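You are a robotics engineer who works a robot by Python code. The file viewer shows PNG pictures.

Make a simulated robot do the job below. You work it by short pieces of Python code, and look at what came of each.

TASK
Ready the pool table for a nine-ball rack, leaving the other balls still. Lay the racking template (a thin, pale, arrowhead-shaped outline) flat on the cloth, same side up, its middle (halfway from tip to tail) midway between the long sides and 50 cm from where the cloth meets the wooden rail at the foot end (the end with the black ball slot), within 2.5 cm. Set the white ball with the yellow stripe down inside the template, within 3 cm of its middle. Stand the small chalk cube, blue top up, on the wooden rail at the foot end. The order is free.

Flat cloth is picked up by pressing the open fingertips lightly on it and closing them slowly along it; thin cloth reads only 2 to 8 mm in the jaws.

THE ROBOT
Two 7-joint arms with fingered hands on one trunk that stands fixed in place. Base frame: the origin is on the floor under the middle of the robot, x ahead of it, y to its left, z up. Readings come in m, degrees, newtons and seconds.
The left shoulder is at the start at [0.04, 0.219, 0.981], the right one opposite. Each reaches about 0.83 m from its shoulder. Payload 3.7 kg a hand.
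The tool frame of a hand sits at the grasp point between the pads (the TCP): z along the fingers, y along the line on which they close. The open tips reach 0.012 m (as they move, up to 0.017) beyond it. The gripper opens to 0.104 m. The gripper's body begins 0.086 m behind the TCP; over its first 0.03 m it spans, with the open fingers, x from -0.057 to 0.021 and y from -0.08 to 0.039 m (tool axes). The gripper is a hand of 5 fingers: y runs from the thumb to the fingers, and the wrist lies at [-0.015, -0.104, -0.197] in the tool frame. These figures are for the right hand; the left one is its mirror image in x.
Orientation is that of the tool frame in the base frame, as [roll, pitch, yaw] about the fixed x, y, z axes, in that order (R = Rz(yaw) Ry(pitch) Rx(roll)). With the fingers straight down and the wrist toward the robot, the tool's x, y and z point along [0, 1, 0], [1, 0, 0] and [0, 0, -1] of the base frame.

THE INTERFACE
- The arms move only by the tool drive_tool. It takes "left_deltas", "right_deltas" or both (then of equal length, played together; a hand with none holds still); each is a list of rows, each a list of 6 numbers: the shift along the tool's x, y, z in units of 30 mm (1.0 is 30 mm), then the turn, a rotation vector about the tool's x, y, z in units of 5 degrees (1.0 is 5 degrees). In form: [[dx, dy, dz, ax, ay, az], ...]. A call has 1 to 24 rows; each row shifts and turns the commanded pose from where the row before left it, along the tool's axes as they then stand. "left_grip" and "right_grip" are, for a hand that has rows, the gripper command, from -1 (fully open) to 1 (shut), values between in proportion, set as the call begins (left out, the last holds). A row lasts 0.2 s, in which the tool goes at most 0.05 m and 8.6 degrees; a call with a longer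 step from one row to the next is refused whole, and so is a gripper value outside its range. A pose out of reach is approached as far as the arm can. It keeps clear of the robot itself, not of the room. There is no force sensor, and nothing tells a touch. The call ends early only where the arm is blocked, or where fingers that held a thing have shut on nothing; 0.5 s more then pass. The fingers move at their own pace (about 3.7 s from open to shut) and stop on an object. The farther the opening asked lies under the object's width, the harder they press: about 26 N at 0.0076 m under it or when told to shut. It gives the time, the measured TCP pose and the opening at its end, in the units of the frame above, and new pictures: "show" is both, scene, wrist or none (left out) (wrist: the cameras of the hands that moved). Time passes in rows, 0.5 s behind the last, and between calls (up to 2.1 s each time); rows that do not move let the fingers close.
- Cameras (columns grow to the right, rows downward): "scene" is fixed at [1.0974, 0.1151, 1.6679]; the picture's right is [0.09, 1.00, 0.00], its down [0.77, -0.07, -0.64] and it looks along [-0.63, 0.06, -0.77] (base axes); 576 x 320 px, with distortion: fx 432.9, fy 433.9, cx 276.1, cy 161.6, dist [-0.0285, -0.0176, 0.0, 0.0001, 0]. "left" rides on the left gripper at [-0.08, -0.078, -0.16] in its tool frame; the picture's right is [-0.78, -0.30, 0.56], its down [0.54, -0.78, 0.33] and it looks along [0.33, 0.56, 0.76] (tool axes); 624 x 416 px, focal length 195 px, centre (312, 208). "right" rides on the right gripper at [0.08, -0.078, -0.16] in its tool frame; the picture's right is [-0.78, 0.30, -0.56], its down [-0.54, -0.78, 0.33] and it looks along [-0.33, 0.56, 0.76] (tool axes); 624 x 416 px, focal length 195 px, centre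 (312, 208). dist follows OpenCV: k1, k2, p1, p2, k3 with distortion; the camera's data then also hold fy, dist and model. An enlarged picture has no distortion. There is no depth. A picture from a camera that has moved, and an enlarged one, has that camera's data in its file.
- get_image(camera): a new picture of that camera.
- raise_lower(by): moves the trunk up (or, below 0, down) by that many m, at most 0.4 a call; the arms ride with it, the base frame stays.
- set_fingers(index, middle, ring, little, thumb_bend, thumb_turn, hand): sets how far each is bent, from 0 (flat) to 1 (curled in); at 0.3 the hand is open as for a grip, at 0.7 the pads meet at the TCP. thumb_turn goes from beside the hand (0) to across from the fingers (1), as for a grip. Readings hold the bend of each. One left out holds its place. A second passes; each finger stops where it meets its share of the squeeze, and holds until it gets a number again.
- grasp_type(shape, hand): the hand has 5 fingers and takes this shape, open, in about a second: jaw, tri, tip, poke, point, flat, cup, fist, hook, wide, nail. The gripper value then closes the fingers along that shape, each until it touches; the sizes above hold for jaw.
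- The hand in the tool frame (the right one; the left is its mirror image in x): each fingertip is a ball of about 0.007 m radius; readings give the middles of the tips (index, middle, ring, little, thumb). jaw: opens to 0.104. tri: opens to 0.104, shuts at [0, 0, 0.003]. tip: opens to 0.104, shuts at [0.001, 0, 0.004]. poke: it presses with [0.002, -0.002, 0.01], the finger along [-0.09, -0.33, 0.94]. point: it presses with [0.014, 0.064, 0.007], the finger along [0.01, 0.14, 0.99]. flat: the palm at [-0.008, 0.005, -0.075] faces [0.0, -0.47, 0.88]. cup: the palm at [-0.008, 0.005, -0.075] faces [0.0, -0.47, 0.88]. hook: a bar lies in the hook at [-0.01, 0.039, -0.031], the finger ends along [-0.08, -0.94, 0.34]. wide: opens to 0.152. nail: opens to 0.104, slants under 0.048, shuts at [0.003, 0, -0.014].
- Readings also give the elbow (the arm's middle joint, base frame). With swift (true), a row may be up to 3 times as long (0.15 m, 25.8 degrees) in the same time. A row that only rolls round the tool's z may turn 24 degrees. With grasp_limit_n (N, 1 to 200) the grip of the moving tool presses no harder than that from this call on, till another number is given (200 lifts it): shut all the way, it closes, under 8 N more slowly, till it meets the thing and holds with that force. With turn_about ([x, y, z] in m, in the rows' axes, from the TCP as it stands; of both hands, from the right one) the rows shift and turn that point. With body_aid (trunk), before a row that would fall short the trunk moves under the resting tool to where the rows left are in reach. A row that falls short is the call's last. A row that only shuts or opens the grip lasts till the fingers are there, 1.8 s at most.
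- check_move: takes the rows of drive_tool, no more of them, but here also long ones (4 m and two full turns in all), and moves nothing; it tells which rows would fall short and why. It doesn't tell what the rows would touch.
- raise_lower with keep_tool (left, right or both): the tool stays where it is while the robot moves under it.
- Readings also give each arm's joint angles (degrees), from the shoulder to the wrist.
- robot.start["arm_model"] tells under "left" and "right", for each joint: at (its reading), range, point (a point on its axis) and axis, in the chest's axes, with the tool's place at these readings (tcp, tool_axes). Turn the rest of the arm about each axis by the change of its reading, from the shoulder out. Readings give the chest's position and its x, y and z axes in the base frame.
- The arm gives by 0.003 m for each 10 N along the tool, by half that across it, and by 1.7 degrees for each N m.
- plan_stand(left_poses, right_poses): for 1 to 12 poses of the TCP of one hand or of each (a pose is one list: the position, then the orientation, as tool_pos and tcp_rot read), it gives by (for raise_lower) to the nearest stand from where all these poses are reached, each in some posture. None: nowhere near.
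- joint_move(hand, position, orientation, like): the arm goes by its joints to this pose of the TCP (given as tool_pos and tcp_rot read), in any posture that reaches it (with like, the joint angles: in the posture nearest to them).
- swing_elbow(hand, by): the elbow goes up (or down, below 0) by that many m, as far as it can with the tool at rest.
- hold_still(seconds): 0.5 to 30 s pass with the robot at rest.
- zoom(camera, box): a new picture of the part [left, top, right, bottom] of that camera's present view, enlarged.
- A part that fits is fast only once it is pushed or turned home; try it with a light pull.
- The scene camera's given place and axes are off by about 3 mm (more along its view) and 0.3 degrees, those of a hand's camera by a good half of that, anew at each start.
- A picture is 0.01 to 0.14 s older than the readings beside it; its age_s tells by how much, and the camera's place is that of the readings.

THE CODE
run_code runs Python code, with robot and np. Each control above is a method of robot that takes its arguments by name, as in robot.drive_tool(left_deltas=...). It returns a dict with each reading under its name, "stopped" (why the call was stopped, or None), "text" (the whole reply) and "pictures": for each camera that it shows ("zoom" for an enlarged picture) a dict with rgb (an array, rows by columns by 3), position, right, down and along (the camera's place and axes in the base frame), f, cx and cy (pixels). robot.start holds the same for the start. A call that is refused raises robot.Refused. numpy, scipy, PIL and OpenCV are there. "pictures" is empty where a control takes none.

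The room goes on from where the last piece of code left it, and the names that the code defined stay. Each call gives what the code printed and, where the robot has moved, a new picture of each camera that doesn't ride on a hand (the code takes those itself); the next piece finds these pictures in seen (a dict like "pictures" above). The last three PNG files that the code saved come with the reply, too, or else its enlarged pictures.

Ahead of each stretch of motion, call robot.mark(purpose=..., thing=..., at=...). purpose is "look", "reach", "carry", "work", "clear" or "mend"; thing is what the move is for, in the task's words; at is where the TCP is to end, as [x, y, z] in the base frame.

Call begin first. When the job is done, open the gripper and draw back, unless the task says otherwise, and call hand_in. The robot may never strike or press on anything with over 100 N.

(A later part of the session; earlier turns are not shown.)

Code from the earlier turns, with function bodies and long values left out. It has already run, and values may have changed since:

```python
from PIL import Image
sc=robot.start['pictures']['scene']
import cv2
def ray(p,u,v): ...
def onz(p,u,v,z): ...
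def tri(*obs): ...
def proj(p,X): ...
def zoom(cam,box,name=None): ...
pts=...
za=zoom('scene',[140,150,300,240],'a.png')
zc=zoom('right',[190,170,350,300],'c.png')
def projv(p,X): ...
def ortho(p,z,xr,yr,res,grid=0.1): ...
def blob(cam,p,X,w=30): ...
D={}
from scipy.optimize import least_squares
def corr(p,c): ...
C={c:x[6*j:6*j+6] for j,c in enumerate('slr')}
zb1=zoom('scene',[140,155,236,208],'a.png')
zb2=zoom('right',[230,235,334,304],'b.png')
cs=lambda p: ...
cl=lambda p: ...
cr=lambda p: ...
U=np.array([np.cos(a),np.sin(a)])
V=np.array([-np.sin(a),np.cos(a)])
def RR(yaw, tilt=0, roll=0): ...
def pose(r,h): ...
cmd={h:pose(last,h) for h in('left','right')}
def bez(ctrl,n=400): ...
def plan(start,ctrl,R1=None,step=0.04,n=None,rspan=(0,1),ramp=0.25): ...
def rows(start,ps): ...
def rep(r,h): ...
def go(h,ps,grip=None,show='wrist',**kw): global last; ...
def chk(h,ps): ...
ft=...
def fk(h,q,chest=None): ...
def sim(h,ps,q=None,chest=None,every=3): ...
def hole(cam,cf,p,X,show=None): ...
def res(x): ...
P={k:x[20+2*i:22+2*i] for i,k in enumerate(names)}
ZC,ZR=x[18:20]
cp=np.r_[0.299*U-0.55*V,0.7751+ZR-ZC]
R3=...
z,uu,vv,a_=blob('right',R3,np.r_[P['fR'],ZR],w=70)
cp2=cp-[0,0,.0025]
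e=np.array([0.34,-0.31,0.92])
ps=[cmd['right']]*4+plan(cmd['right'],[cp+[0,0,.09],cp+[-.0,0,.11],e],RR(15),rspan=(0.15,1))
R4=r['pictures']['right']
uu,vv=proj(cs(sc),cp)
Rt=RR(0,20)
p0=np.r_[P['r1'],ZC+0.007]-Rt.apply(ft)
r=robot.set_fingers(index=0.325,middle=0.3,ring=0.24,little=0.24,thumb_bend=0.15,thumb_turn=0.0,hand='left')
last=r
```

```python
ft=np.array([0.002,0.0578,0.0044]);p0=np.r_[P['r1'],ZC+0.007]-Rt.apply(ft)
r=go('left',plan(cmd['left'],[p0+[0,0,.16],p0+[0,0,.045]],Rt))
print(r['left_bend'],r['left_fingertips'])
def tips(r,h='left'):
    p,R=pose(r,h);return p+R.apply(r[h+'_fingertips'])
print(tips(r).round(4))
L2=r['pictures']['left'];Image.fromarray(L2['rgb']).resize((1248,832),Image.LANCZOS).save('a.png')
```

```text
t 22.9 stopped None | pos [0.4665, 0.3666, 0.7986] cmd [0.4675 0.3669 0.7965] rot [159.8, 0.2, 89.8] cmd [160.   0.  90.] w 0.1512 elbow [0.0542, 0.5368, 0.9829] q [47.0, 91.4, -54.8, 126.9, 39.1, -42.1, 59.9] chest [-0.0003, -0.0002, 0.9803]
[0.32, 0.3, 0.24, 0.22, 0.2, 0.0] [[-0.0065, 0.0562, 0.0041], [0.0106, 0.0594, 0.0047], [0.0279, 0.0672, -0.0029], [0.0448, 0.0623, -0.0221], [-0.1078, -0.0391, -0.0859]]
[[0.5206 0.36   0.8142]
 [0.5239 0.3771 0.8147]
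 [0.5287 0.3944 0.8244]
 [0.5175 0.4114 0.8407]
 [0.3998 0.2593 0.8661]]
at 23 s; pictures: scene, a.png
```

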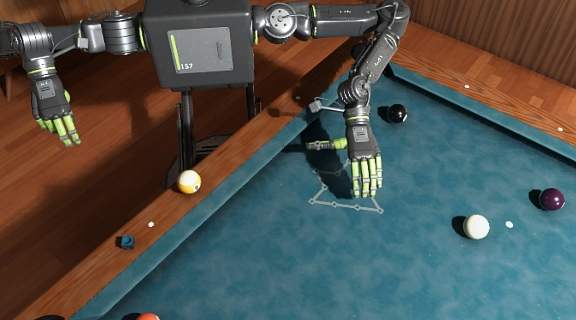

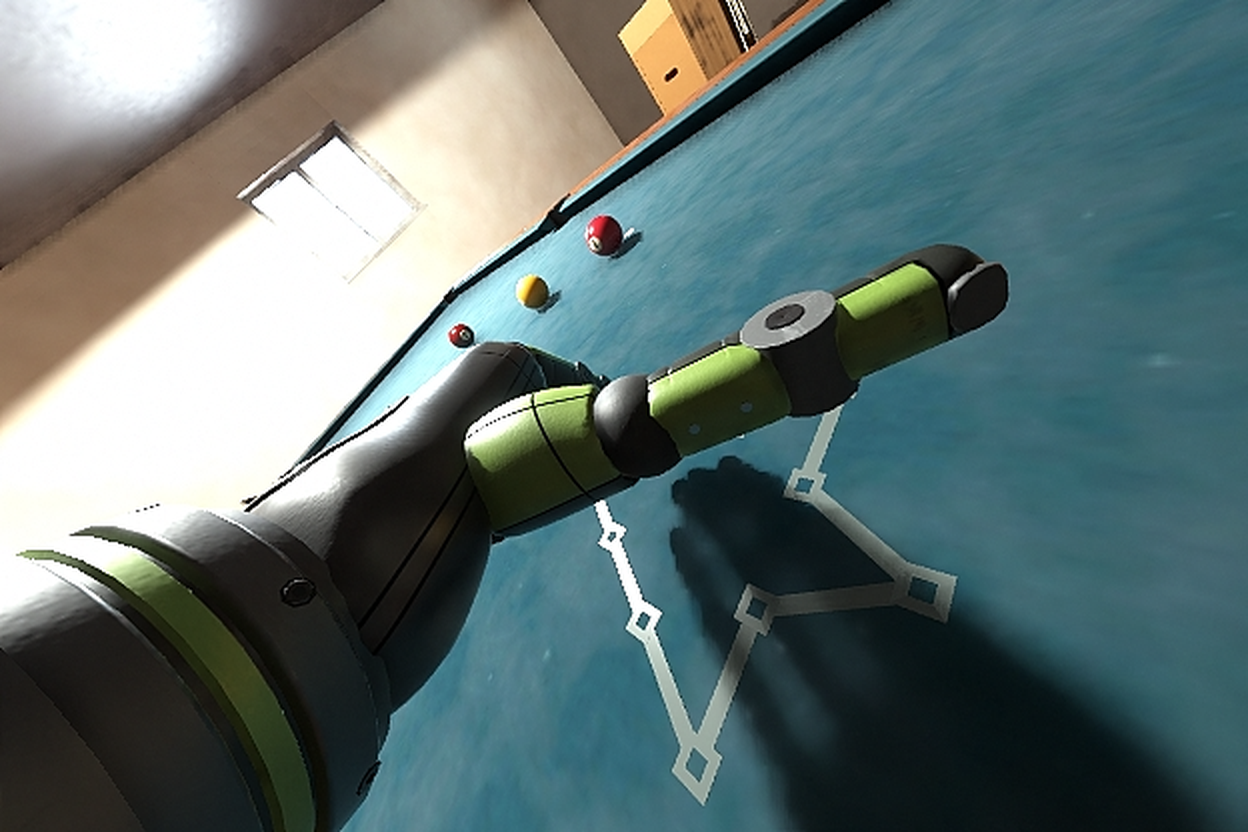

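```python
for k in ('rn','tail','ln','lw','l2'):
    h=hole('left',cl,L2,np.r_[P[k],ZC])
    if h: print(k,((h[3][:2]-P[k])*1000).round(1))
t=tips(last);d=np.r_[P['r1']-t[:2,:2].mean(0)+[-0.0005,0],ZC+0.007-t[:2,2].mean()-0.001];print(d)
r=go('left',plan(cmd['left'],[cmd['left'][0]+d],step=0.014,ramp=0.4))
print(r['left_bend'],r['left_fingertips']);print(tips(r).round(4))
def zs_at(X,name,w=48):
    uu,vv=proj(cs(sc),X);h=int(w*5/9);l=int(min(max(uu-w,0),576-2*w));t=int(min(max(vv-h,0),320-2*h))
    return zoom('scene',[l,t,l+2*w,t+2*h],name)
def zh_at(h,p,X,name,w=78):
    uu,vv=proj(corr(p,C[h[0]]),X);hh=int(w*2/3);l=int(min(max(uu-w,0),624-2*w));t=int(min(max(vv-hh,0),416-2*hh))
    return zoom(h,[l,t,l+2*w,t+2*hh],name)
z2=zs_at(np.r_[P['r1'],ZC],'a.png')
L3=r['pictures']['left'];z3=zh_at('left',L3,np.r_[P['r1'],ZC],'b.png')
```

```text
rn [-2.1 -0.6]
lw [-1.9 -0.8]
l2 [-2.2 -0.7]
[ 0.00058203  0.00035542 -0.04830726]
t 24.6 stopped None | pos [0.4675, 0.3652, 0.7507] cmd [0.4681 0.3672 0.7482] rot [159.6, 0.2, 89.7] cmd [160.   0.  90.] w 0.1512 elbow [0.0601, 0.5351, 0.971] q [42.1, 89.1, -59.0, 124.8, 26.1, -38.3, 68.6] chest [-0.0002, -0.0002, 0.9803]
[0.32, 0.3, 0.24, 0.22, 0.18, 0.01] [[-0.0065, 0.0562, 0.0041], [0.0106, 0.0594, 0.0047], [0.0279, 0.0672, -0.0029], [0.0448, 0.0623, -0.0221], [-0.1078, -0.0391, -0.0859]]
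[[0.5216 0.3585 0.7665]
 [0.5249 0.3756 0.767 ]
 [0.5296 0.3929 0.7767]
 [0.5184 0.4099 0.793 ]
 [0.4003 0.258  0.818 ]]
at 25 s; pictures: scene, a.png, b.png
```

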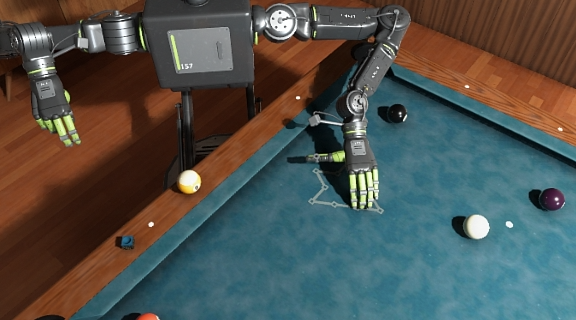

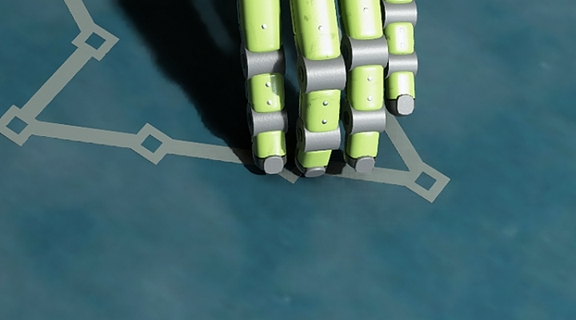

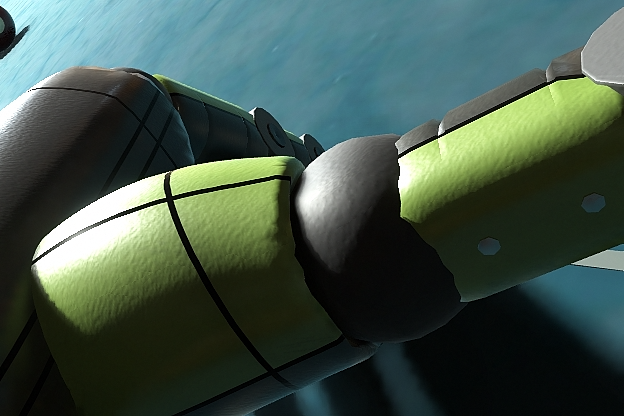

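```python
L3=robot.get_image(camera='left')['pictures']['left'];Image.fromarray(L3['rgb']).resize((1248,832),Image.LANCZOS).save('a.png')
H3={}
for k in pts:
    h=hole('left',cl,L3,np.r_[P[k],ZC])
    if h: print(k,((h[3][:2]-P[k])*1000).round(1));H3[k]=h
def f(d): return np.concatenate([np.cross(np.r_[P[k],ZC]-ray(cl(h[0]),h[1],h[2])[0]-d,ray(cl(h[0]),h[1],h[2])[1]) for k,h in H3.items()])
s=least_squares(f,np.zeros(3));print(s.x*1000,(s.fun*1000).round(1))
z2=zs_at(np.r_[P['r1'],ZC],'b.png',w=24)
print([proj(cs(z2),t).round(0) for t in tips(last)[:3]],[proj(cs(z2),t-[0,0,.007]).round(0) for t in tips(last)[:3]])
```

```text
tail [-2.3 -1.8]
l2 [-2.7 -1.8]
[ 2.54330655  1.75970406 -0.04347341] [-0.  -0.2 -0.  -0.   0.1  0.1]
[array([242., 144.]), array([327., 150.]), array([421., 136.])] [array([237., 163.]), array([322., 168.]), array([416., 155.])]
at 25 s; pictures: a.png, b.png
```

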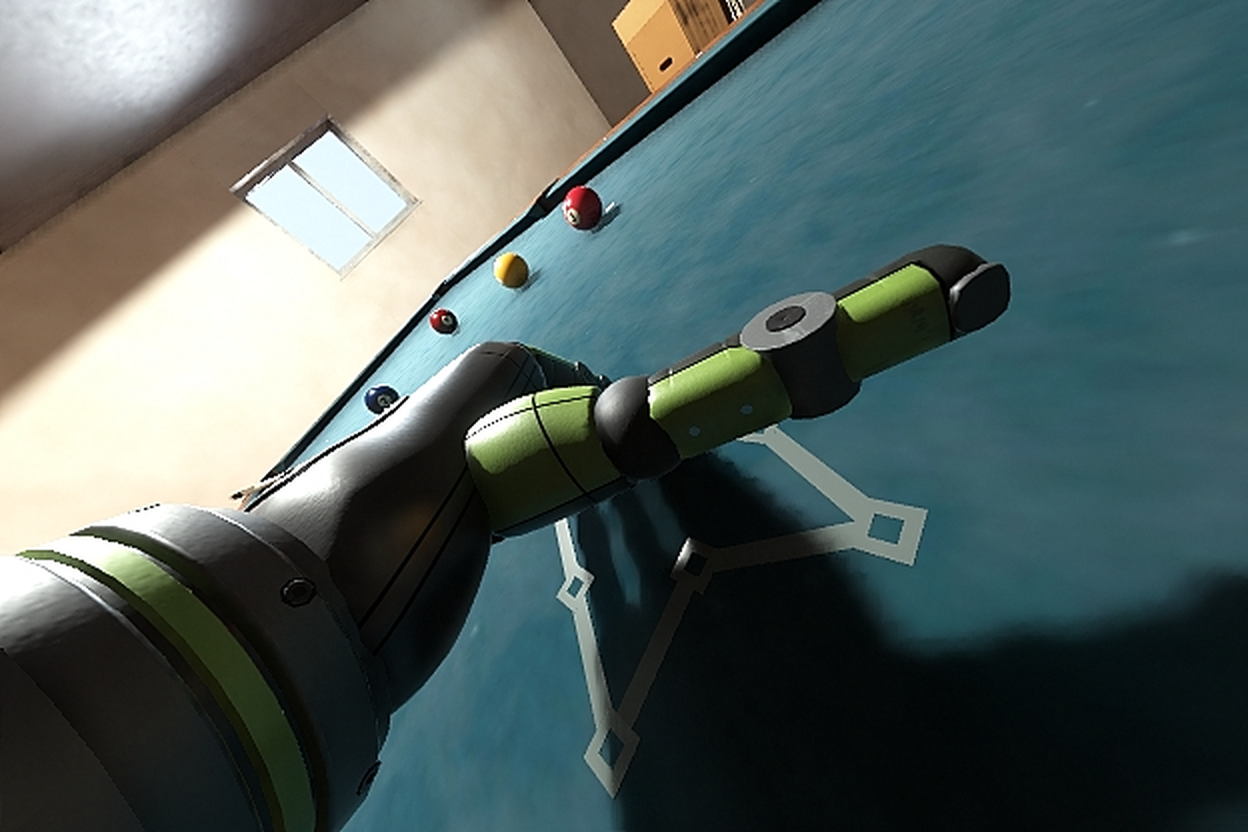

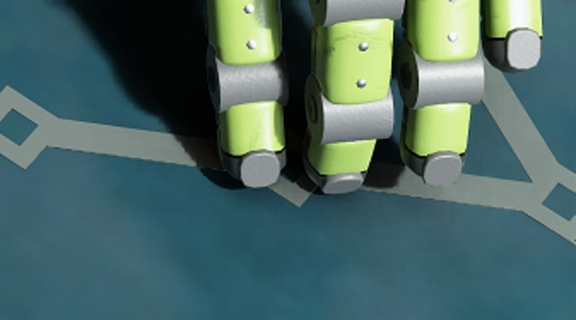

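```python
p=cmd['left'][0]
r=go('left',[(p+[-.003,-.0008,-.001],Rt),(p+[-.0035,-.001,-.0035],Rt)])
print(r['left_bend'],r['left_fingertips']);print(tips(r).round(4))
z2=zs_at(np.r_[P['r1'],ZC],'b.png',w=24)
```

```text
t 25.5 stopped None | pos [0.4633, 0.365, 0.7485] cmd [0.4646 0.3662 0.7447] rot [159.4, 0.0, 89.8] cmd [160.   0.  90.] w 0.1515 elbow [0.0617, 0.5353, 0.9717] q [41.4, 89.5, -59.4, 125.5, 23.8, -38.1, 70.6] chest [0.0001, -0.0005, 0.9815]
[0.31, 0.3, 0.24, 0.22, 0.18, 0.01] [[-0.0057, 0.0568, 0.003], [0.0109, 0.0594, 0.0029], [0.0279, 0.0672, -0.0029], [0.0448, 0.0623, -0.0221], [-0.1078, -0.0391, -0.0859]]
[[0.5175 0.3591 0.7657]
 [0.52   0.3757 0.7667]
 [0.5253 0.3927 0.7749]
 [0.514  0.4096 0.7911]
 [0.3961 0.2574 0.8152]]
at 25 s; pictures: scene, b.png
```

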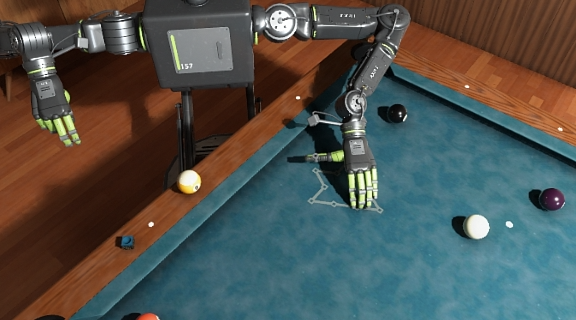

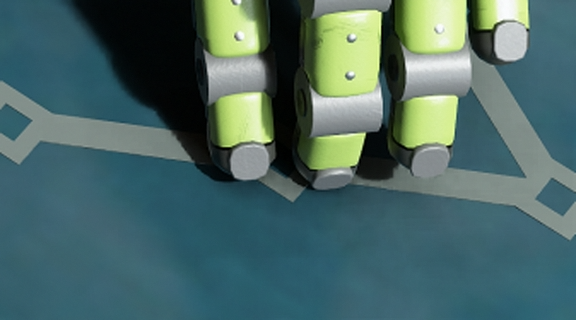

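```python
# table frame with the refined cameras
U0=np.mean([onz(p,u,v,ZR)[:2]@U for p,u,v in [(cs(zb1),318,319),(cs(zb1),575,90),(cr(zb2),0,184),(cr(zb2),530,1),(cs(za),67,319),(cs(za),422,1),(cr(zc),0,369)]])
V0=(np.mean([P[k]@V for k in('L1','L2')])+np.mean([P[k]@V for k in('R1','R2','R3')]))/2
TGT=(U0+.5)*U+V0*V;M0=(P['tip']+P['tail'])/2;print(U0,V0,TGT)
shift=TGT-M0+[0.001,0.0015];pstart=cmd['left'][0].copy();pend=pstart+np.r_[shift,0]
robot.mark(purpose='work',thing='racking template',at=[float(v) for v in pend])
r=go('left',plan(cmd['left'],[pstart+np.r_[shift*0.25,0]],step=0.013))
print(r['left_bend'],r['left_fingertips']);print(tips(r).round(4))
z2=zs_at(np.r_[M0+shift*.25,ZC],'a.png',w=64)
L3=r['pictures']['left'];Image.fromarray(L3['rgb']).resize((1248,832),Image.LANCZOS).save('b.png')
for k in pts:
    h=hole('scene',cs,sc,np.r_[P[k]+shift*.25,ZC])
    if h: print(k,((h[3][:2]-P[k]-shift*.25)*1000).round(1))
```

```text
0.3397085859595569 -0.201854700710849 [0.73555021 0.45257233]
t 27.6 stopped None | pos [0.5309, 0.39, 0.7487] cmd [0.5317 0.3912 0.7447] rot [159.4, 0.1, 89.7] cmd [160.   0.  90.] w 0.1516 elbow [0.0994, 0.5256, 0.9368] q [46.2, 79.6, -57.3, 109.8, 37.1, -36.3, 52.7] chest [0.0002, -0.0005, 0.9814]
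[0.32, 0.27, 0.24, 0.22, 0.17, 0.01] [[-0.0057, 0.0568, 0.003], [0.0111, 0.0649, 0.0035], [0.0279, 0.0672, -0.0029], [0.0448, 0.0623, -0.0221], [-0.1083, -0.0397, -0.086]]
[[0.5851 0.384  0.7659]
 [0.5929 0.4008 0.7682]
 [0.5929 0.4176 0.775 ]
 [0.5817 0.4346 0.7912]
 [0.4629 0.2822 0.8154]]
r2 [-4.8 -4. ]
rw [-1.3 -4.6]
rn [-3.8 -7.2]
tail [ -2.3 -10.8]
ln [ -6.1 -10.1]
at 28 s; pictures: scene, a.png, b.png
```

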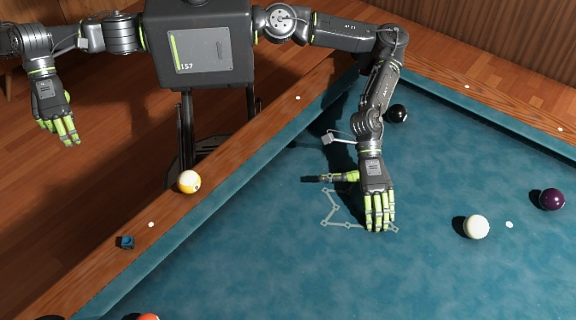

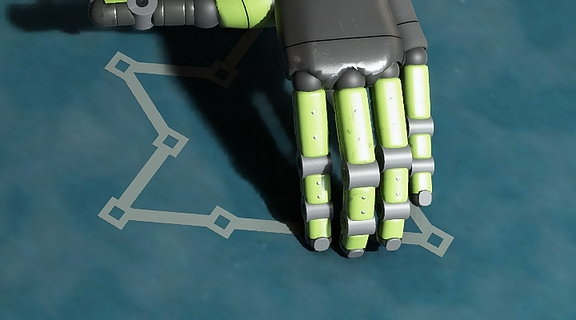

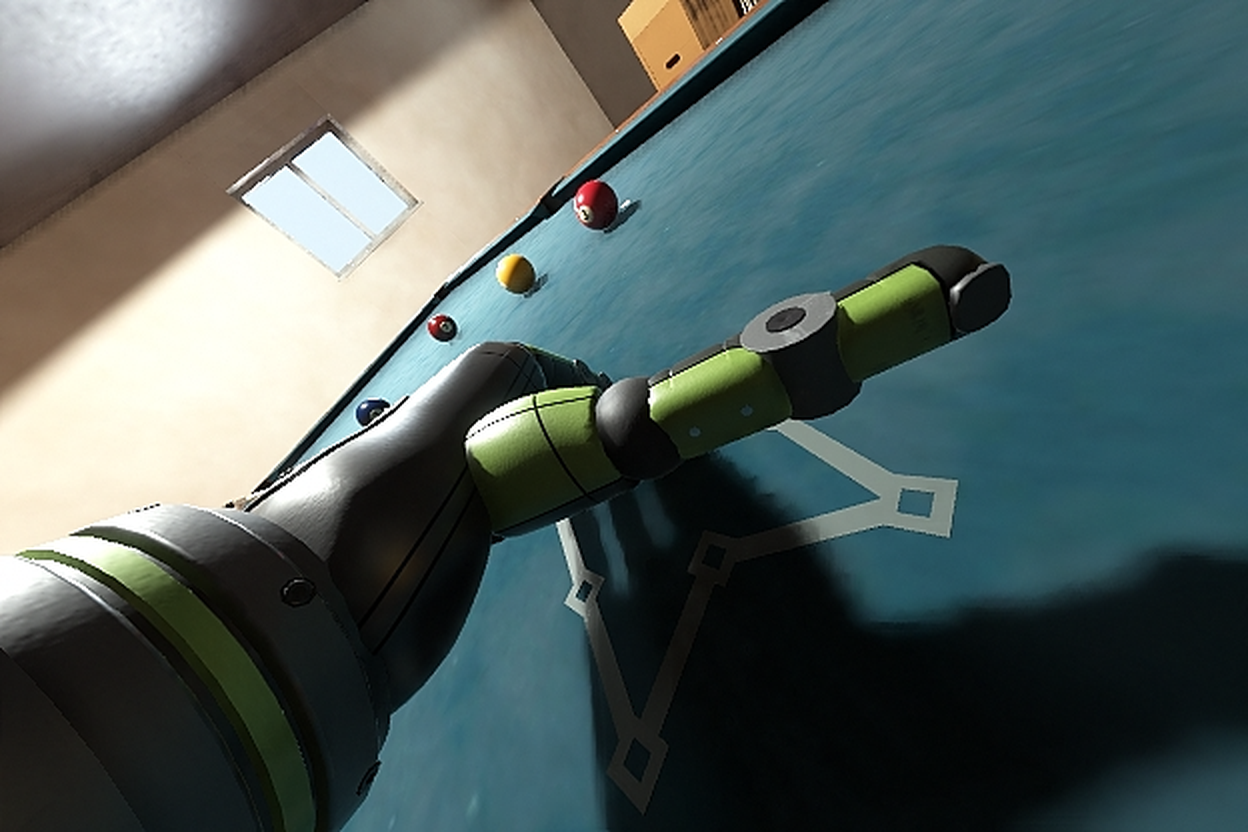

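```python
def fit_tpl(guess,cam='scene',cf=cs,p=None):
    p=p or sc;A=[];B=[]
    for k in pts:
        uu,vv=proj(cf(p),np.r_[guess[k],ZC])
        if not(0<uu<p['rgb'].shape[1] and 0<vv<p['rgb'].shape[0]):continue
        h=hole(cam,cf,p,np.r_[guess[k],ZC])
        if h:A.append(P[k]);B.append(h[3][:2])
    A=np.array(A);B=np.array(B);a=A-A.mean(0);b=B-B.mean(0)
    th=np.arctan2((a[:,0]*b[:,1]-a[:,1]*b[:,0]).sum(),(a*b).sum());R=np.array([[np.cos(th),-np.sin(th)],[np.sin(th),np.cos(th)]])
    Q={k:R@(P[k]-A.mean(0))+B.mean(0) for k in pts};M=(Q['tip']+Q['tail'])/2
    print('n',len(A),'rms mm',(np.abs(a@R.T-b).max()*1000).round(1),'turn',np.degrees(th).round(1),'mid',M.round(4),'to go',(TGT-M).round(4))
    return Q,M
Q,M=fit_tpl({k:P[k]+shift*.25-.005 for k in pts})
print(Q['r1'],tips(last)[:2,:2]-Q['r1'])
z2=zs_at(np.r_[Q['r1'],ZC],'b.png',w=24)
print([proj(cs(z2),t).round(0) for t in tips(last)[:3]],[proj(cs(z2),t-[0,0,.007]).round(0) for t in tips(last)[:3]])
```

```text
n 6 rms mm 0.3 turn 3.7 mid [0.5281 0.3726] to go [0.2075 0.0799]
[0.58196415 0.39085358] [[ 0.00312912 -0.00680743]
 [ 0.01097501  0.00995585]]
[array([264., 172.]), array([357., 193.]), array([446., 169.])] [array([258., 190.]), array([351., 211.]), array([439., 187.])]
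at 28 s; pictures: b.png
```

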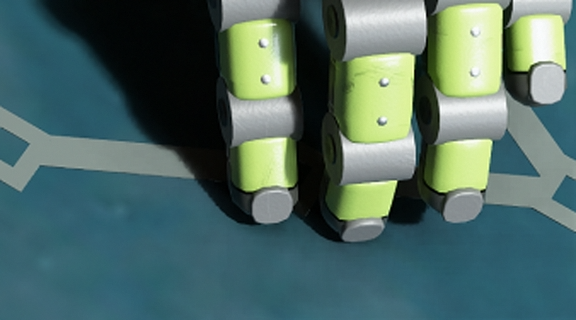

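```python
p=cmd['left'][0].copy();d=np.array([-.011,-.002,0.0005])
robot.mark(purpose='mend',thing='racking template',at=[float(v) for v in p+d])
r=go('left',[(p+[0,0,.005],Rt),(p+d*.25+[0,0,.008],Rt),(p+d*.9+[0,0,.007],Rt),(p+d+[0,0,.003],Rt),(p+d,Rt)])
print(r['left_bend'],r['left_fingertips']);print(tips(r).round(4))
z2=zs_at(np.r_[Q['r1'],ZC],'b.png',w=24)
Q,M=fit_tpl(Q)
print([proj(cs(z2),t).round(0) for t in tips(last)[:3]],[proj(cs(z2),t-[0,0,.007]).round(0) for t in tips(last)[:3]])
```

```text
t 29.8 stopped None | pos [0.5203, 0.3873, 0.7503] cmd [0.5207 0.3892 0.7452] rot [159.4, 0.0, 89.8] cmd [160.   0.  90.] w 0.1514 elbow [0.0911, 0.5314, 0.9436] q [45.1, 81.4, -57.0, 112.4, 35.4, -36.6, 55.3] chest [0.0002, -0.0004, 0.9815]
[0.32, 0.3, 0.24, 0.22, 0.17, 0.01] [[-0.0064, 0.056, 0.0043], [0.0104, 0.0586, 0.004], [0.0279, 0.0672, -0.0029], [0.0448, 0.0623, -0.0221], [-0.1083, -0.0397, -0.086]]
[[0.5742 0.3807 0.766 ]
 [0.5766 0.3975 0.7672]
 [0.5823 0.415  0.7767]
 [0.571  0.4319 0.7929]
 [0.4525 0.2792 0.8168]]
n 5 rms mm 0.3 turn 5.9 mid [0.5165 0.3718] to go [0.2191 0.0808]
[array([236., 127.]), array([321., 127.]), array([421., 119.])] [array([230., 145.]), array([315., 145.]), array([415., 138.])]
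at 30 s; pictures: scene, b.png
```

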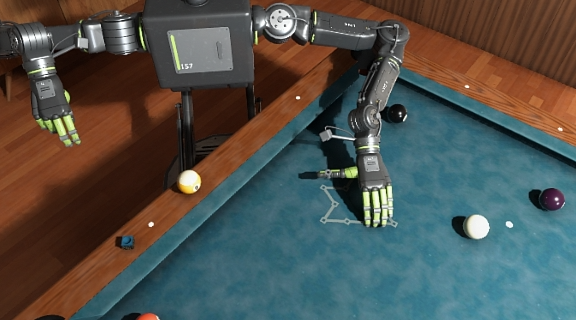

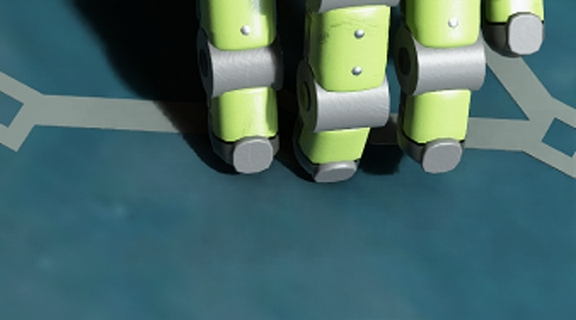

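```python
p=cmd['left'][0].copy()
robot.mark(purpose='mend',thing='racking template',at=[float(v) for v in p+[-.011,0,0]])
r=go('left',[(p+[0,0,.007],Rt),(p+[0,0,.015],Rt)])
print(r['left_bend'],r['left_fingertips']);print(tips(r).round(4))
z2=zs_at(np.r_[Q['r1'],ZC],'b.png',w=24)
Q,M=fit_tpl(Q);print(Q['r1'])
print([proj(cs(z2),t).round(0) for t in tips(last)[:3]],[proj(cs(z2),np.r_[t[:2],ZC]).round(0) for t in tips(last)[:3]])
L3=r['pictures']['left'];Image.fromarray(L3['rgb']).resize((1248,832),Image.LANCZOS).save('a.png')
```

```text
t 30.9 stopped None | pos [0.5197, 0.3878, 0.7615] cmd [0.5207 0.3892 0.7602] rot [159.9, 0.1, 89.8] cmd [160.   0.  90.] w 0.1491 elbow [0.0923, 0.5294, 0.9452] q [46.7, 81.9, -56.3, 113.0, 39.1, -38.3, 52.6] chest [0.0004, -0.0003, 0.9814]
[0.34, 0.3, 0.24, 0.22, 0.17, 0.02] [[-0.0064, 0.0511, 0.0047], [0.0104, 0.0586, 0.004], [0.0279, 0.0672, -0.0029], [0.0448, 0.0623, -0.0221], [-0.1083, -0.0397, -0.086]]
[[0.5693 0.3812 0.7747]
 [0.5761 0.398  0.7779]
 [0.5819 0.4155 0.7873]
 [0.5708 0.4325 0.8036]
 [0.4525 0.2799 0.8288]]
n 6 rms mm 0.4 turn 7.0 mid [0.5126 0.3717] to go [0.223  0.0809]
[0.56538672 0.39292407]
[array([251., 131.]), array([344., 145.]), array([446., 138.])] [array([240., 169.]), array([329., 191.]), array([420., 209.])]
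at 31 s; pictures: scene, b.png, a.png
```

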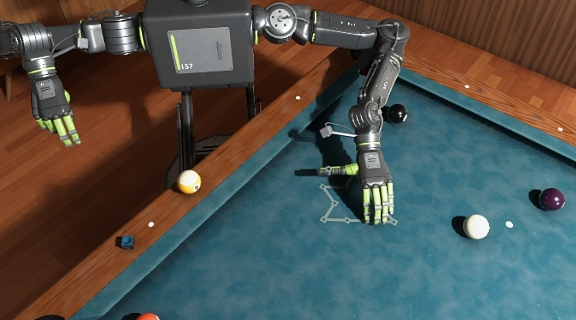

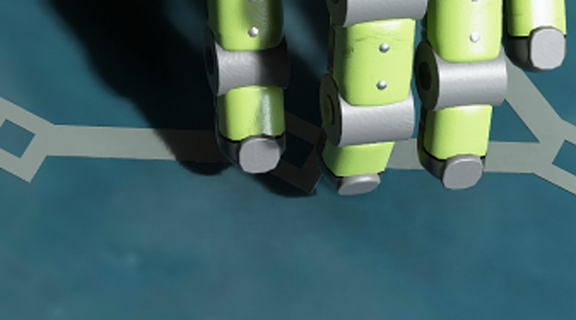

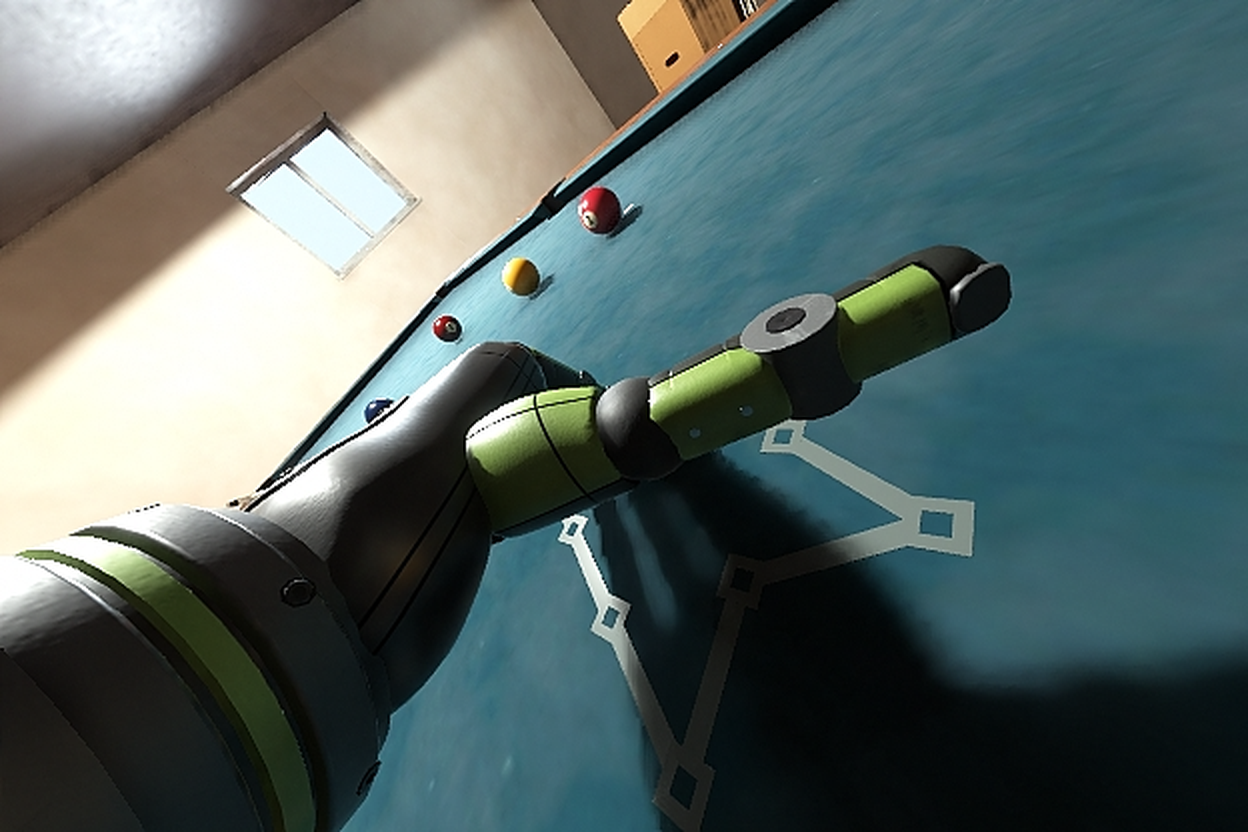

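```python
p=cmd['left'][0].copy();d=np.array([-.0176,-.002,-.0108])
robot.mark(purpose='mend',thing='racking template',at=[float(v) for v in p+d])
r=go('left',plan(cmd['left'],[p+d*[.9,.9,0],p+d*[1,1,0],p+d],n=6),grasp_limit_n=4)
print(r['left_bend'],r['left_fingertips']);print(tips(r).round(4))
z2=zs_at(np.r_[Q['r1'],ZC],'b.png',w=24)
Q,M=fit_tpl(Q);print(Q['r1'])
```

```text
t 32.5 stopped None | pos [0.5024, 0.3853, 0.7516] cmd [0.5031 0.3872 0.7494] rot [159.8, 0.1, 89.9] cmd [160.   0.  90.] w 0.1487 elbow [0.082, 0.5313, 0.9563] q [43.8, 84.5, -56.9, 116.1, 34.1, -36.6, 58.3] chest [0.0003, -0.0003, 0.9815]
[0.36, 0.3, 0.24, 0.23, 0.17, 0.02] [[-0.0056, 0.0507, 0.0034], [0.0104, 0.0586, 0.004], [0.0279, 0.0672, -0.0029], [0.0448, 0.0607, -0.0216], [-0.1083, -0.0397, -0.086]]
[[0.5511 0.3796 0.7659]
 [0.5588 0.3956 0.7681]
 [0.5645 0.4131 0.7775]
 [0.552  0.4301 0.7928]
 [0.4353 0.2772 0.8188]]
n 6 rms mm 0.3 turn 6.9 mid [0.5126 0.3717] to go [0.2229 0.0809]
[0.56542049 0.39291405]
at 33 s; pictures: scene, b.png
```

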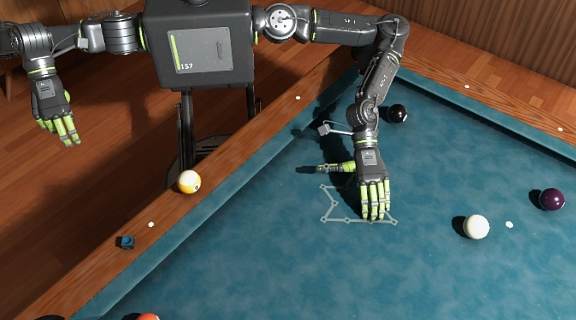

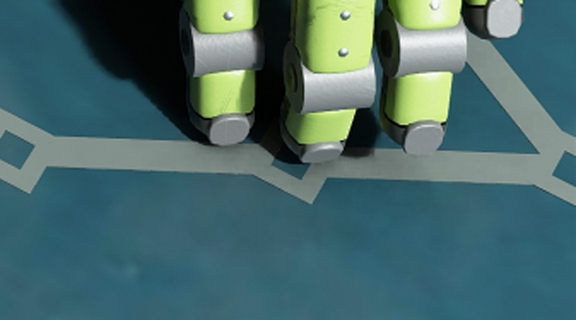

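```python
p=cmd['left'][0].copy();rem=TGT-M
robot.mark(purpose='work',thing='racking template',at=[float(v) for v in p+np.r_[rem,0]+[.003,0,0]])
d=np.array([0.115,0.050,-0.0003])
r=go('left',plan(cmd['left'],[p+d],step=0.02))
print(r['left_bend'],r['left_fingertips']);print(tips(r).round(4))
z2=zs_at(np.r_[Q['r1']+d[:2],ZC],'b.png',w=36)
try: Q,M=fit_tpl({k:Q[k]+d[:2]-[.003,0] for k in Q});print(tips(r)[:2,:2]-Q['r1'])
except Exception as e: print(e)
```

```text
t 34.8 stopped None | pos [0.6189, 0.4353, 0.7536] cmd [0.6181 0.4372 0.7491] rot [159.6, 0.2, 89.7] cmd [160.   0.  90.] w 0.1478 elbow [0.1614, 0.5043, 0.9159] q [57.8, 67.1, -60.5, 84.3, 56.6, -33.5, 26.0] chest [0.0004, -0.0005, 0.9814]
[0.37, 0.3, 0.24, 0.22, 0.17, 0.02] [[-0.0068, 0.0487, 0.0051], [0.0104, 0.0586, 0.004], [0.0279, 0.0672, -0.0029], [0.0451, 0.062, -0.023], [-0.1083, -0.0397, -0.086]]
[[0.6663 0.4283 0.7658]
 [0.6753 0.4455 0.7702]
 [0.681  0.463  0.7796]
 [0.6692 0.4803 0.7966]
 [0.5511 0.3276 0.8207]]
n 6 rms mm 0.3 turn 4.8 mid [0.6228 0.4163] to go [0.1128 0.0363]
[[-0.01003123 -0.00728978]
 [-0.00104555  0.00987895]]
at 35 s; pictures: scene, b.png
```

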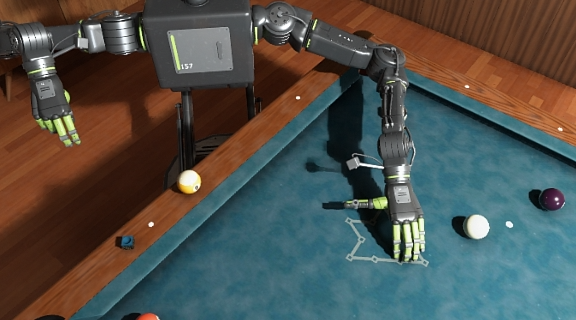

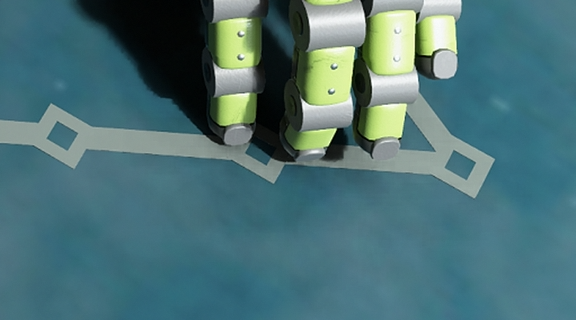

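```python
p=cmd['left'][0].copy();d=np.r_[TGT-M+[0.001,0.0005],0]
ps=plan(cmd['left'],[p+d],step=0.02)
if 'every row' in chk('left',ps)['text']:
    r=go('left',ps)
    print(r['left_bend'],r['left_fingertips']);print(tips(r).round(4))
    z2=zs_at(np.r_[TGT,ZC],'b.png',w=72)
    try: Q,M=fit_tpl({k:Q[k]+d[:2] for k in Q});print(tips(r)[:2,:2]-Q['r1'])
    except Exception as e: print(e)
```

```text
every row is in reach
left fingertips at the last pose, as now bent (base frame): [[0.779, 0.465, 0.764], [0.788, 0.482, 0.768], [0.794, 0.499, 0.778], [0.782, 0.516, 0.795], [0.664, 0.364, 0.819]]
t 36.9 stopped None | pos [0.7318, 0.4713, 0.7536] cmd [0.7318 0.474  0.7491] rot [159.6, 0.2, 89.7] cmd [160.   0.  90.] w 0.1478 elbow [0.2823, 0.4147, 0.9088] q [71.4, 40.8, -56.1, 33.9, 81.8, -34.2, -20.4] chest [0.0002, -0.0, 0.9803]
[0.38, 0.3, 0.24, 0.23, 0.18, 0.04] [[-0.0058, 0.0473, 0.0053], [0.0104, 0.0586, 0.004], [0.0279, 0.0672, -0.0029], [0.0444, 0.061, -0.0223], [-0.108, -0.0368, -0.091]]
[[0.778  0.4653 0.7651]
 [0.7882 0.4815 0.7702]
 [0.7939 0.499  0.7796]
 [0.7814 0.5156 0.7956]
 [0.665  0.3639 0.8264]]
n 6 rms mm 0.2 turn 1.9 mid [0.735  0.4552] to go [ 0.0005 -0.0026]
[[-0.01154274 -0.00640501]
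 [-0.00131982  0.00975959]]
at 37 s; pictures: scene, b.png
```

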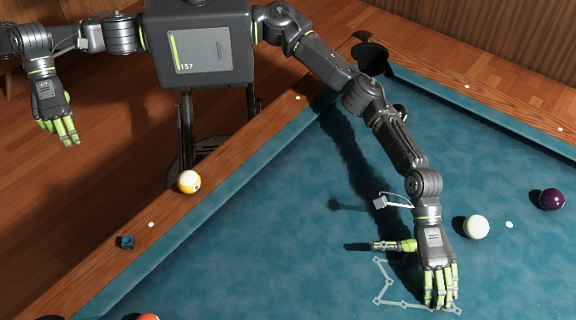

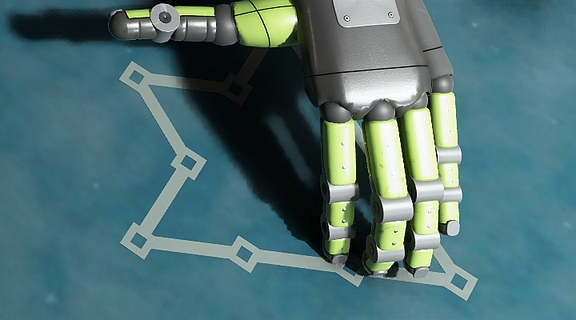

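```python
ball=tri((cs(zb1),294,162),(cr(zb2),310,213.5))[0];print(ball)
ball[2]=ZR+0.0283
Rb=RR(-35);Rp=RR(15,16)
p=cmd['left'][0].copy();mid=np.array([0.66,0.38,0.88])
ps1=plan(cmd['left'],[p+[-.003,0,.07],mid],RR(-5,14),rspan=(0.2,1))
bh=ball+[0,0,.06]
ps2=plan(ps1[-1],[[0.56,0.2,0.97],ball+[0,0,.14],bh],Rb)
bp=np.r_[M,ZC+.0286]
allp=[ps1[2],ps1[-1],ps2[5],ps2[10],ps2[-1],(ball,Rb),(ball+[0,0,.08],Rb),(np.array([.6,.2,.92]),RR(-10,8)),(bp+[0,0,.06],Rp),(bp,Rp)]
c=chk('left',allp)
if 'every row' in c['text']:
    robot.mark(purpose='clear',thing='racking template',at=[float(v) for v in mid])
    r=go('left',ps1,show=None)
    robot.mark(purpose='reach',thing='white ball with the yellow stripe',at=[float(v) for v in ball])
    r=robot.grasp_type(shape='tri',hand='left')
    r=go('left',ps2,grip=-0.8,grasp_limit_n=10)
    print(r['left_bend'],r['left_fingertips'])
    Q,M=fit_tpl(Q)
    L4=r['pictures']['left'];Image.fromarray(L4['rgb']).resize((1248,832),Image.LANCZOS).save('a.png')
    z3=zh_at('left',L4,ball,'b.png');print(proj(cl(z3),ball))
    z2=zs_at(ball,'c.png');print(proj(cs(z2),ball))
```

```text
[ 0.45628336 -0.04051693  0.82946997]
every row is in reach
left fingertips at the last pose, as now bent (base frame): [[0.781, 0.459, 0.8], [0.787, 0.478, 0.804], [0.79, 0.496, 0.813], [0.774, 0.51, 0.83], [0.704, 0.333, 0.869]]
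t 39.5 stopped None | pos [0.6585, 0.3787, 0.8821] cmd [0.66 0.38 0.88] rot [166.2, 0.0, 85.0] cmd [166.   0.  85.] w 0.1483 elbow [0.2379, 0.4687, 0.9647] q [83.0, 54.9, -64.8, 73.9, 69.7, -57.5, 13.2] chest [0.0006, 0.0009, 0.9807]
t 44.8 stopped None | pos [0.4545, -0.0414, 0.8933] cmd [ 0.4563 -0.0405  0.8907] rot [179.9, -0.5, 54.9] cmd [180.   0.  55.] w 0.0932 elbow [0.3422, 0.311, 1.0] q [92.7, 20.0, -72.2, 106.0, 68.8, -83.6, 49.4] chest [0.0016, -0.0018, 0.9807]
[0.33, 0.34, 0.95, 0.96, 0.35, 0.98] [[-0.0086, 0.0539, 0.0048], [0.0093, 0.054, 0.0039], [0.0255, -0.0068, -0.0555], [0.0373, -0.0083, -0.0621], [0.0002, -0.0534, 0.0032]]
n 10 rms mm 0.3 turn 1.9 mid [0.7351 0.4553] to go [ 0.0005 -0.0028]
[315.13206484 209.29576228]
[292.47173598 162.96947576]
at 45 s; pictures: scene, a.png, b.png, c.png
```

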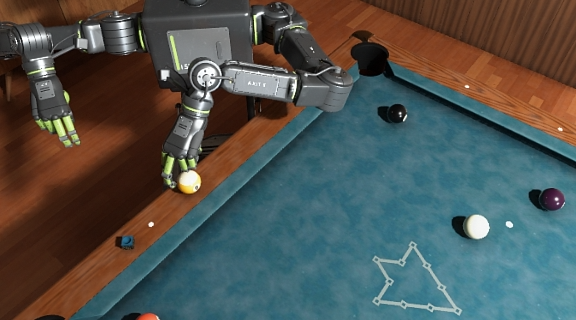

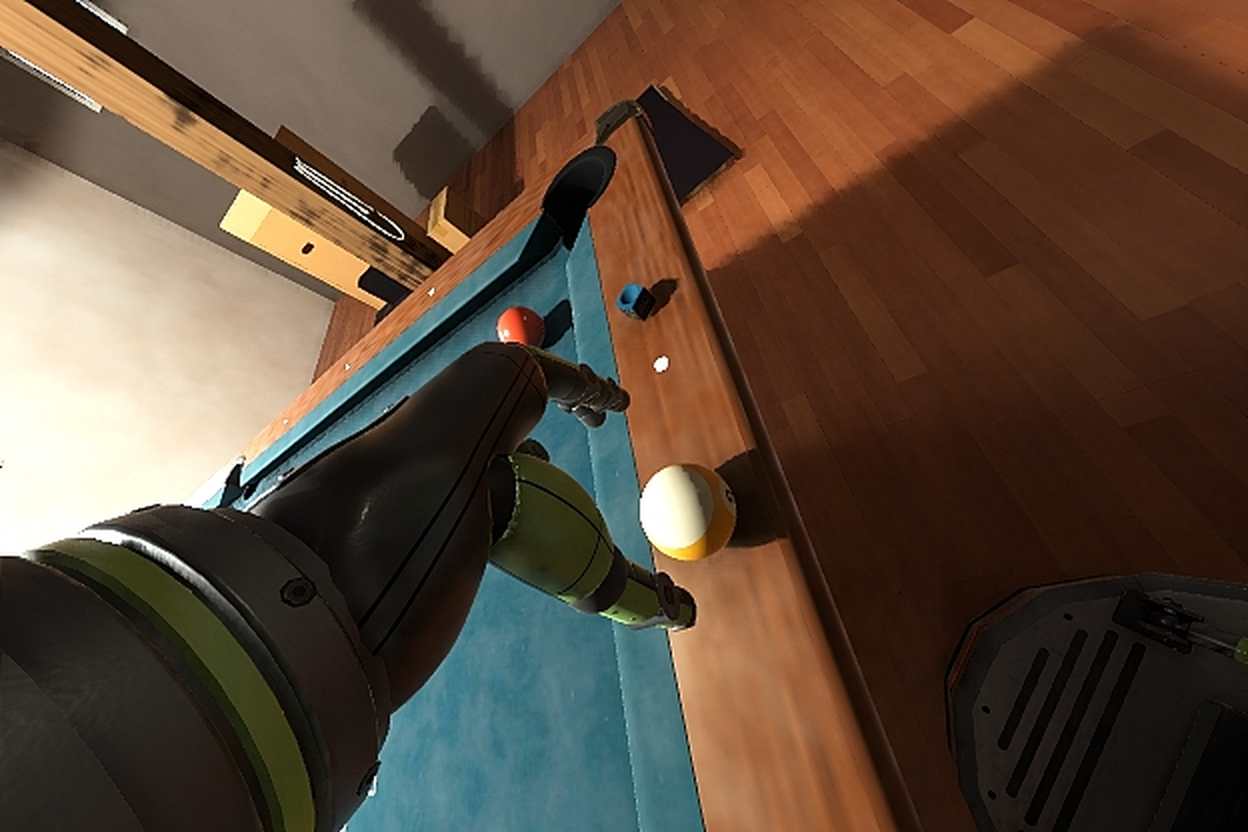

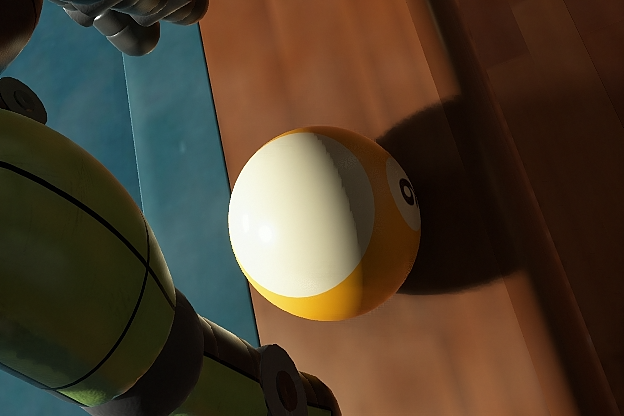

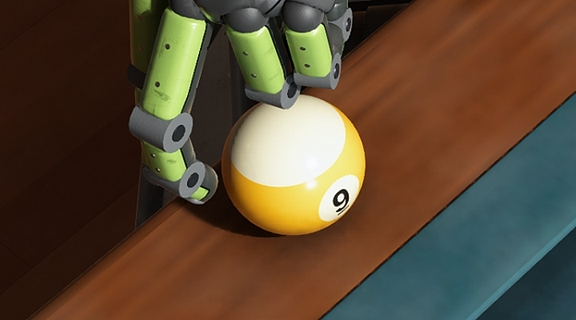

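```python
p,R=pose(last,'left')
b1=onz(cl(z3),324,222.5,ball[2]);b2=onz(cs(z2),294.5,165,ball[2]);print(b1,b2,R.inv().apply(b1-p),R.inv().apply(b2-p))
print('uncorr',R.inv().apply(onz(z3,324,222.5,ball[2])-p))
z,uu,vv,a_=blob('left',L4,np.r_[P['fR'],ZR],w=60);print(onz(cl(z),uu,vv,ZR)[:2]-P['fR'])
zz=zoom('left',[230,180,440,320]);im=zz['rgb'].copy()
for t in tips(last):
    c=proj(cl(zz),t);rad=0.007*zz['f']/((t-zz['position'])@zz['along']);cv2.circle(im,tuple(int(round(v)) for v in c),int(rad),(255,0,255),1)
Image.fromarray(im).resize((1248,832)).save('a.png')
zz=zs_at(ball+[0,0,.05],None);im=zz['rgb'].copy()
for t in tips(last):
    c=proj(cs(zz),t);rad=0.007*zz['f']/((t-zz['position'])@zz['along']);cv2.circle(im,tuple(int(round(v)) for v in c),int(rad),(255,0,255),1)
Image.fromarray(im).resize((1152,640)).save('b.png')
```

```text
[ 0.45167685 -0.03850104  0.83071535] [ 0.45740424 -0.03964623  0.83071535] [ 0.00020228 -0.00408591  0.06258177] [0.00255853 0.0012584  0.06261166]
uncorr [ 0.00097097 -0.00456188  0.06258764]
[-0.00412868  0.00159192]
at 45 s; pictures: a.png, b.png
```

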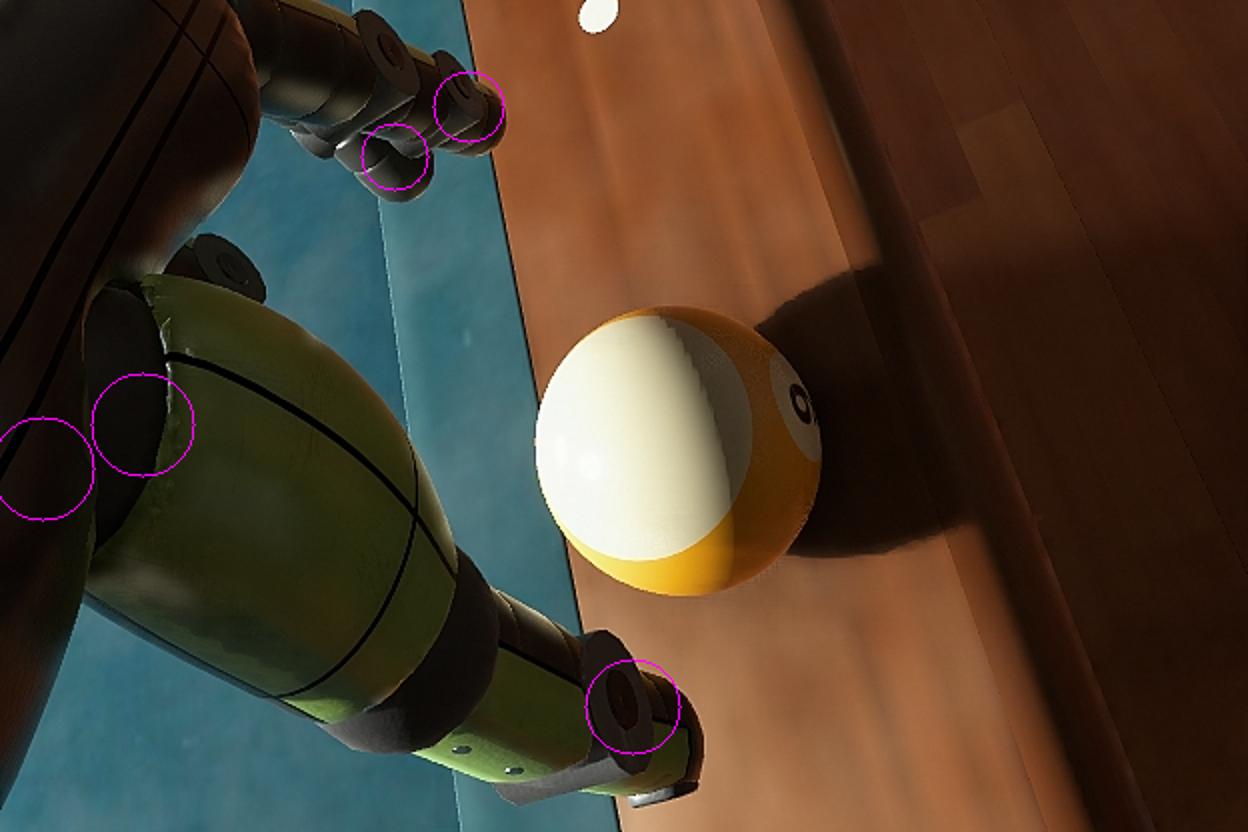

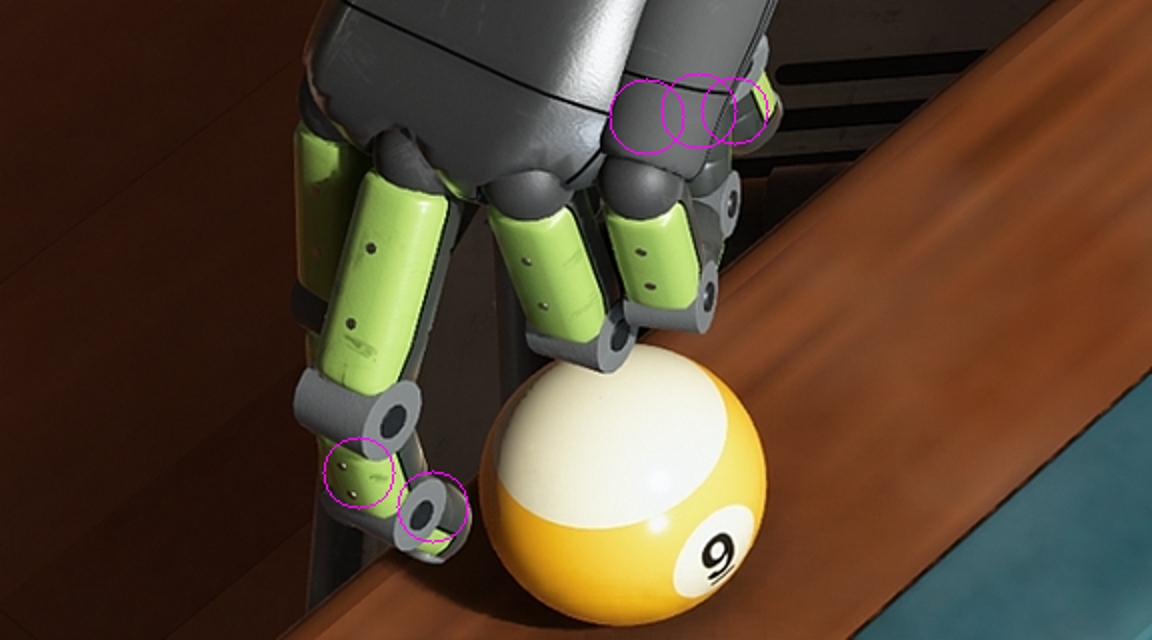

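```python
d=R.apply([0.001,-0.002,0.062])
r=go('left',plan(cmd['left'],[cmd['left'][0]+d],step=0.018,ramp=.3),grip=-0.5)
L5=r['pictures']['left'];p,R=pose(r,'left')
zg=zoom('left',[210,180,390,300],'a.png')
print(proj(cl(zg),p),proj(cl(zg),b1),r['left_fingertips'])
z2=zs_at(ball,'c.png')
```

```text
t 46.1 stopped None | pos [0.4522, -0.0395, 0.8292] cmd [ 0.4556 -0.0382  0.8287] rot [180.0, -0.5, 54.9] cmd [180.   0.  55.] w 0.0774 elbow [0.3419, 0.3178, 0.965] q [85.8, 21.6, -76.4, 109.6, 61.1, -79.6, 51.6] chest [0.0017, -0.0018, 0.9807]
[372.77827187 227.07518164] [369.51496309 230.10935956] [[-0.0093, 0.046, 0.004], [0.0084, 0.0467, 0.004], [0.0255, -0.0068, -0.0555], [0.0373, -0.0083, -0.0621], [-0.0016, -0.0467, 0.0026]]
at 46 s; pictures: scene, a.png, c.png
```

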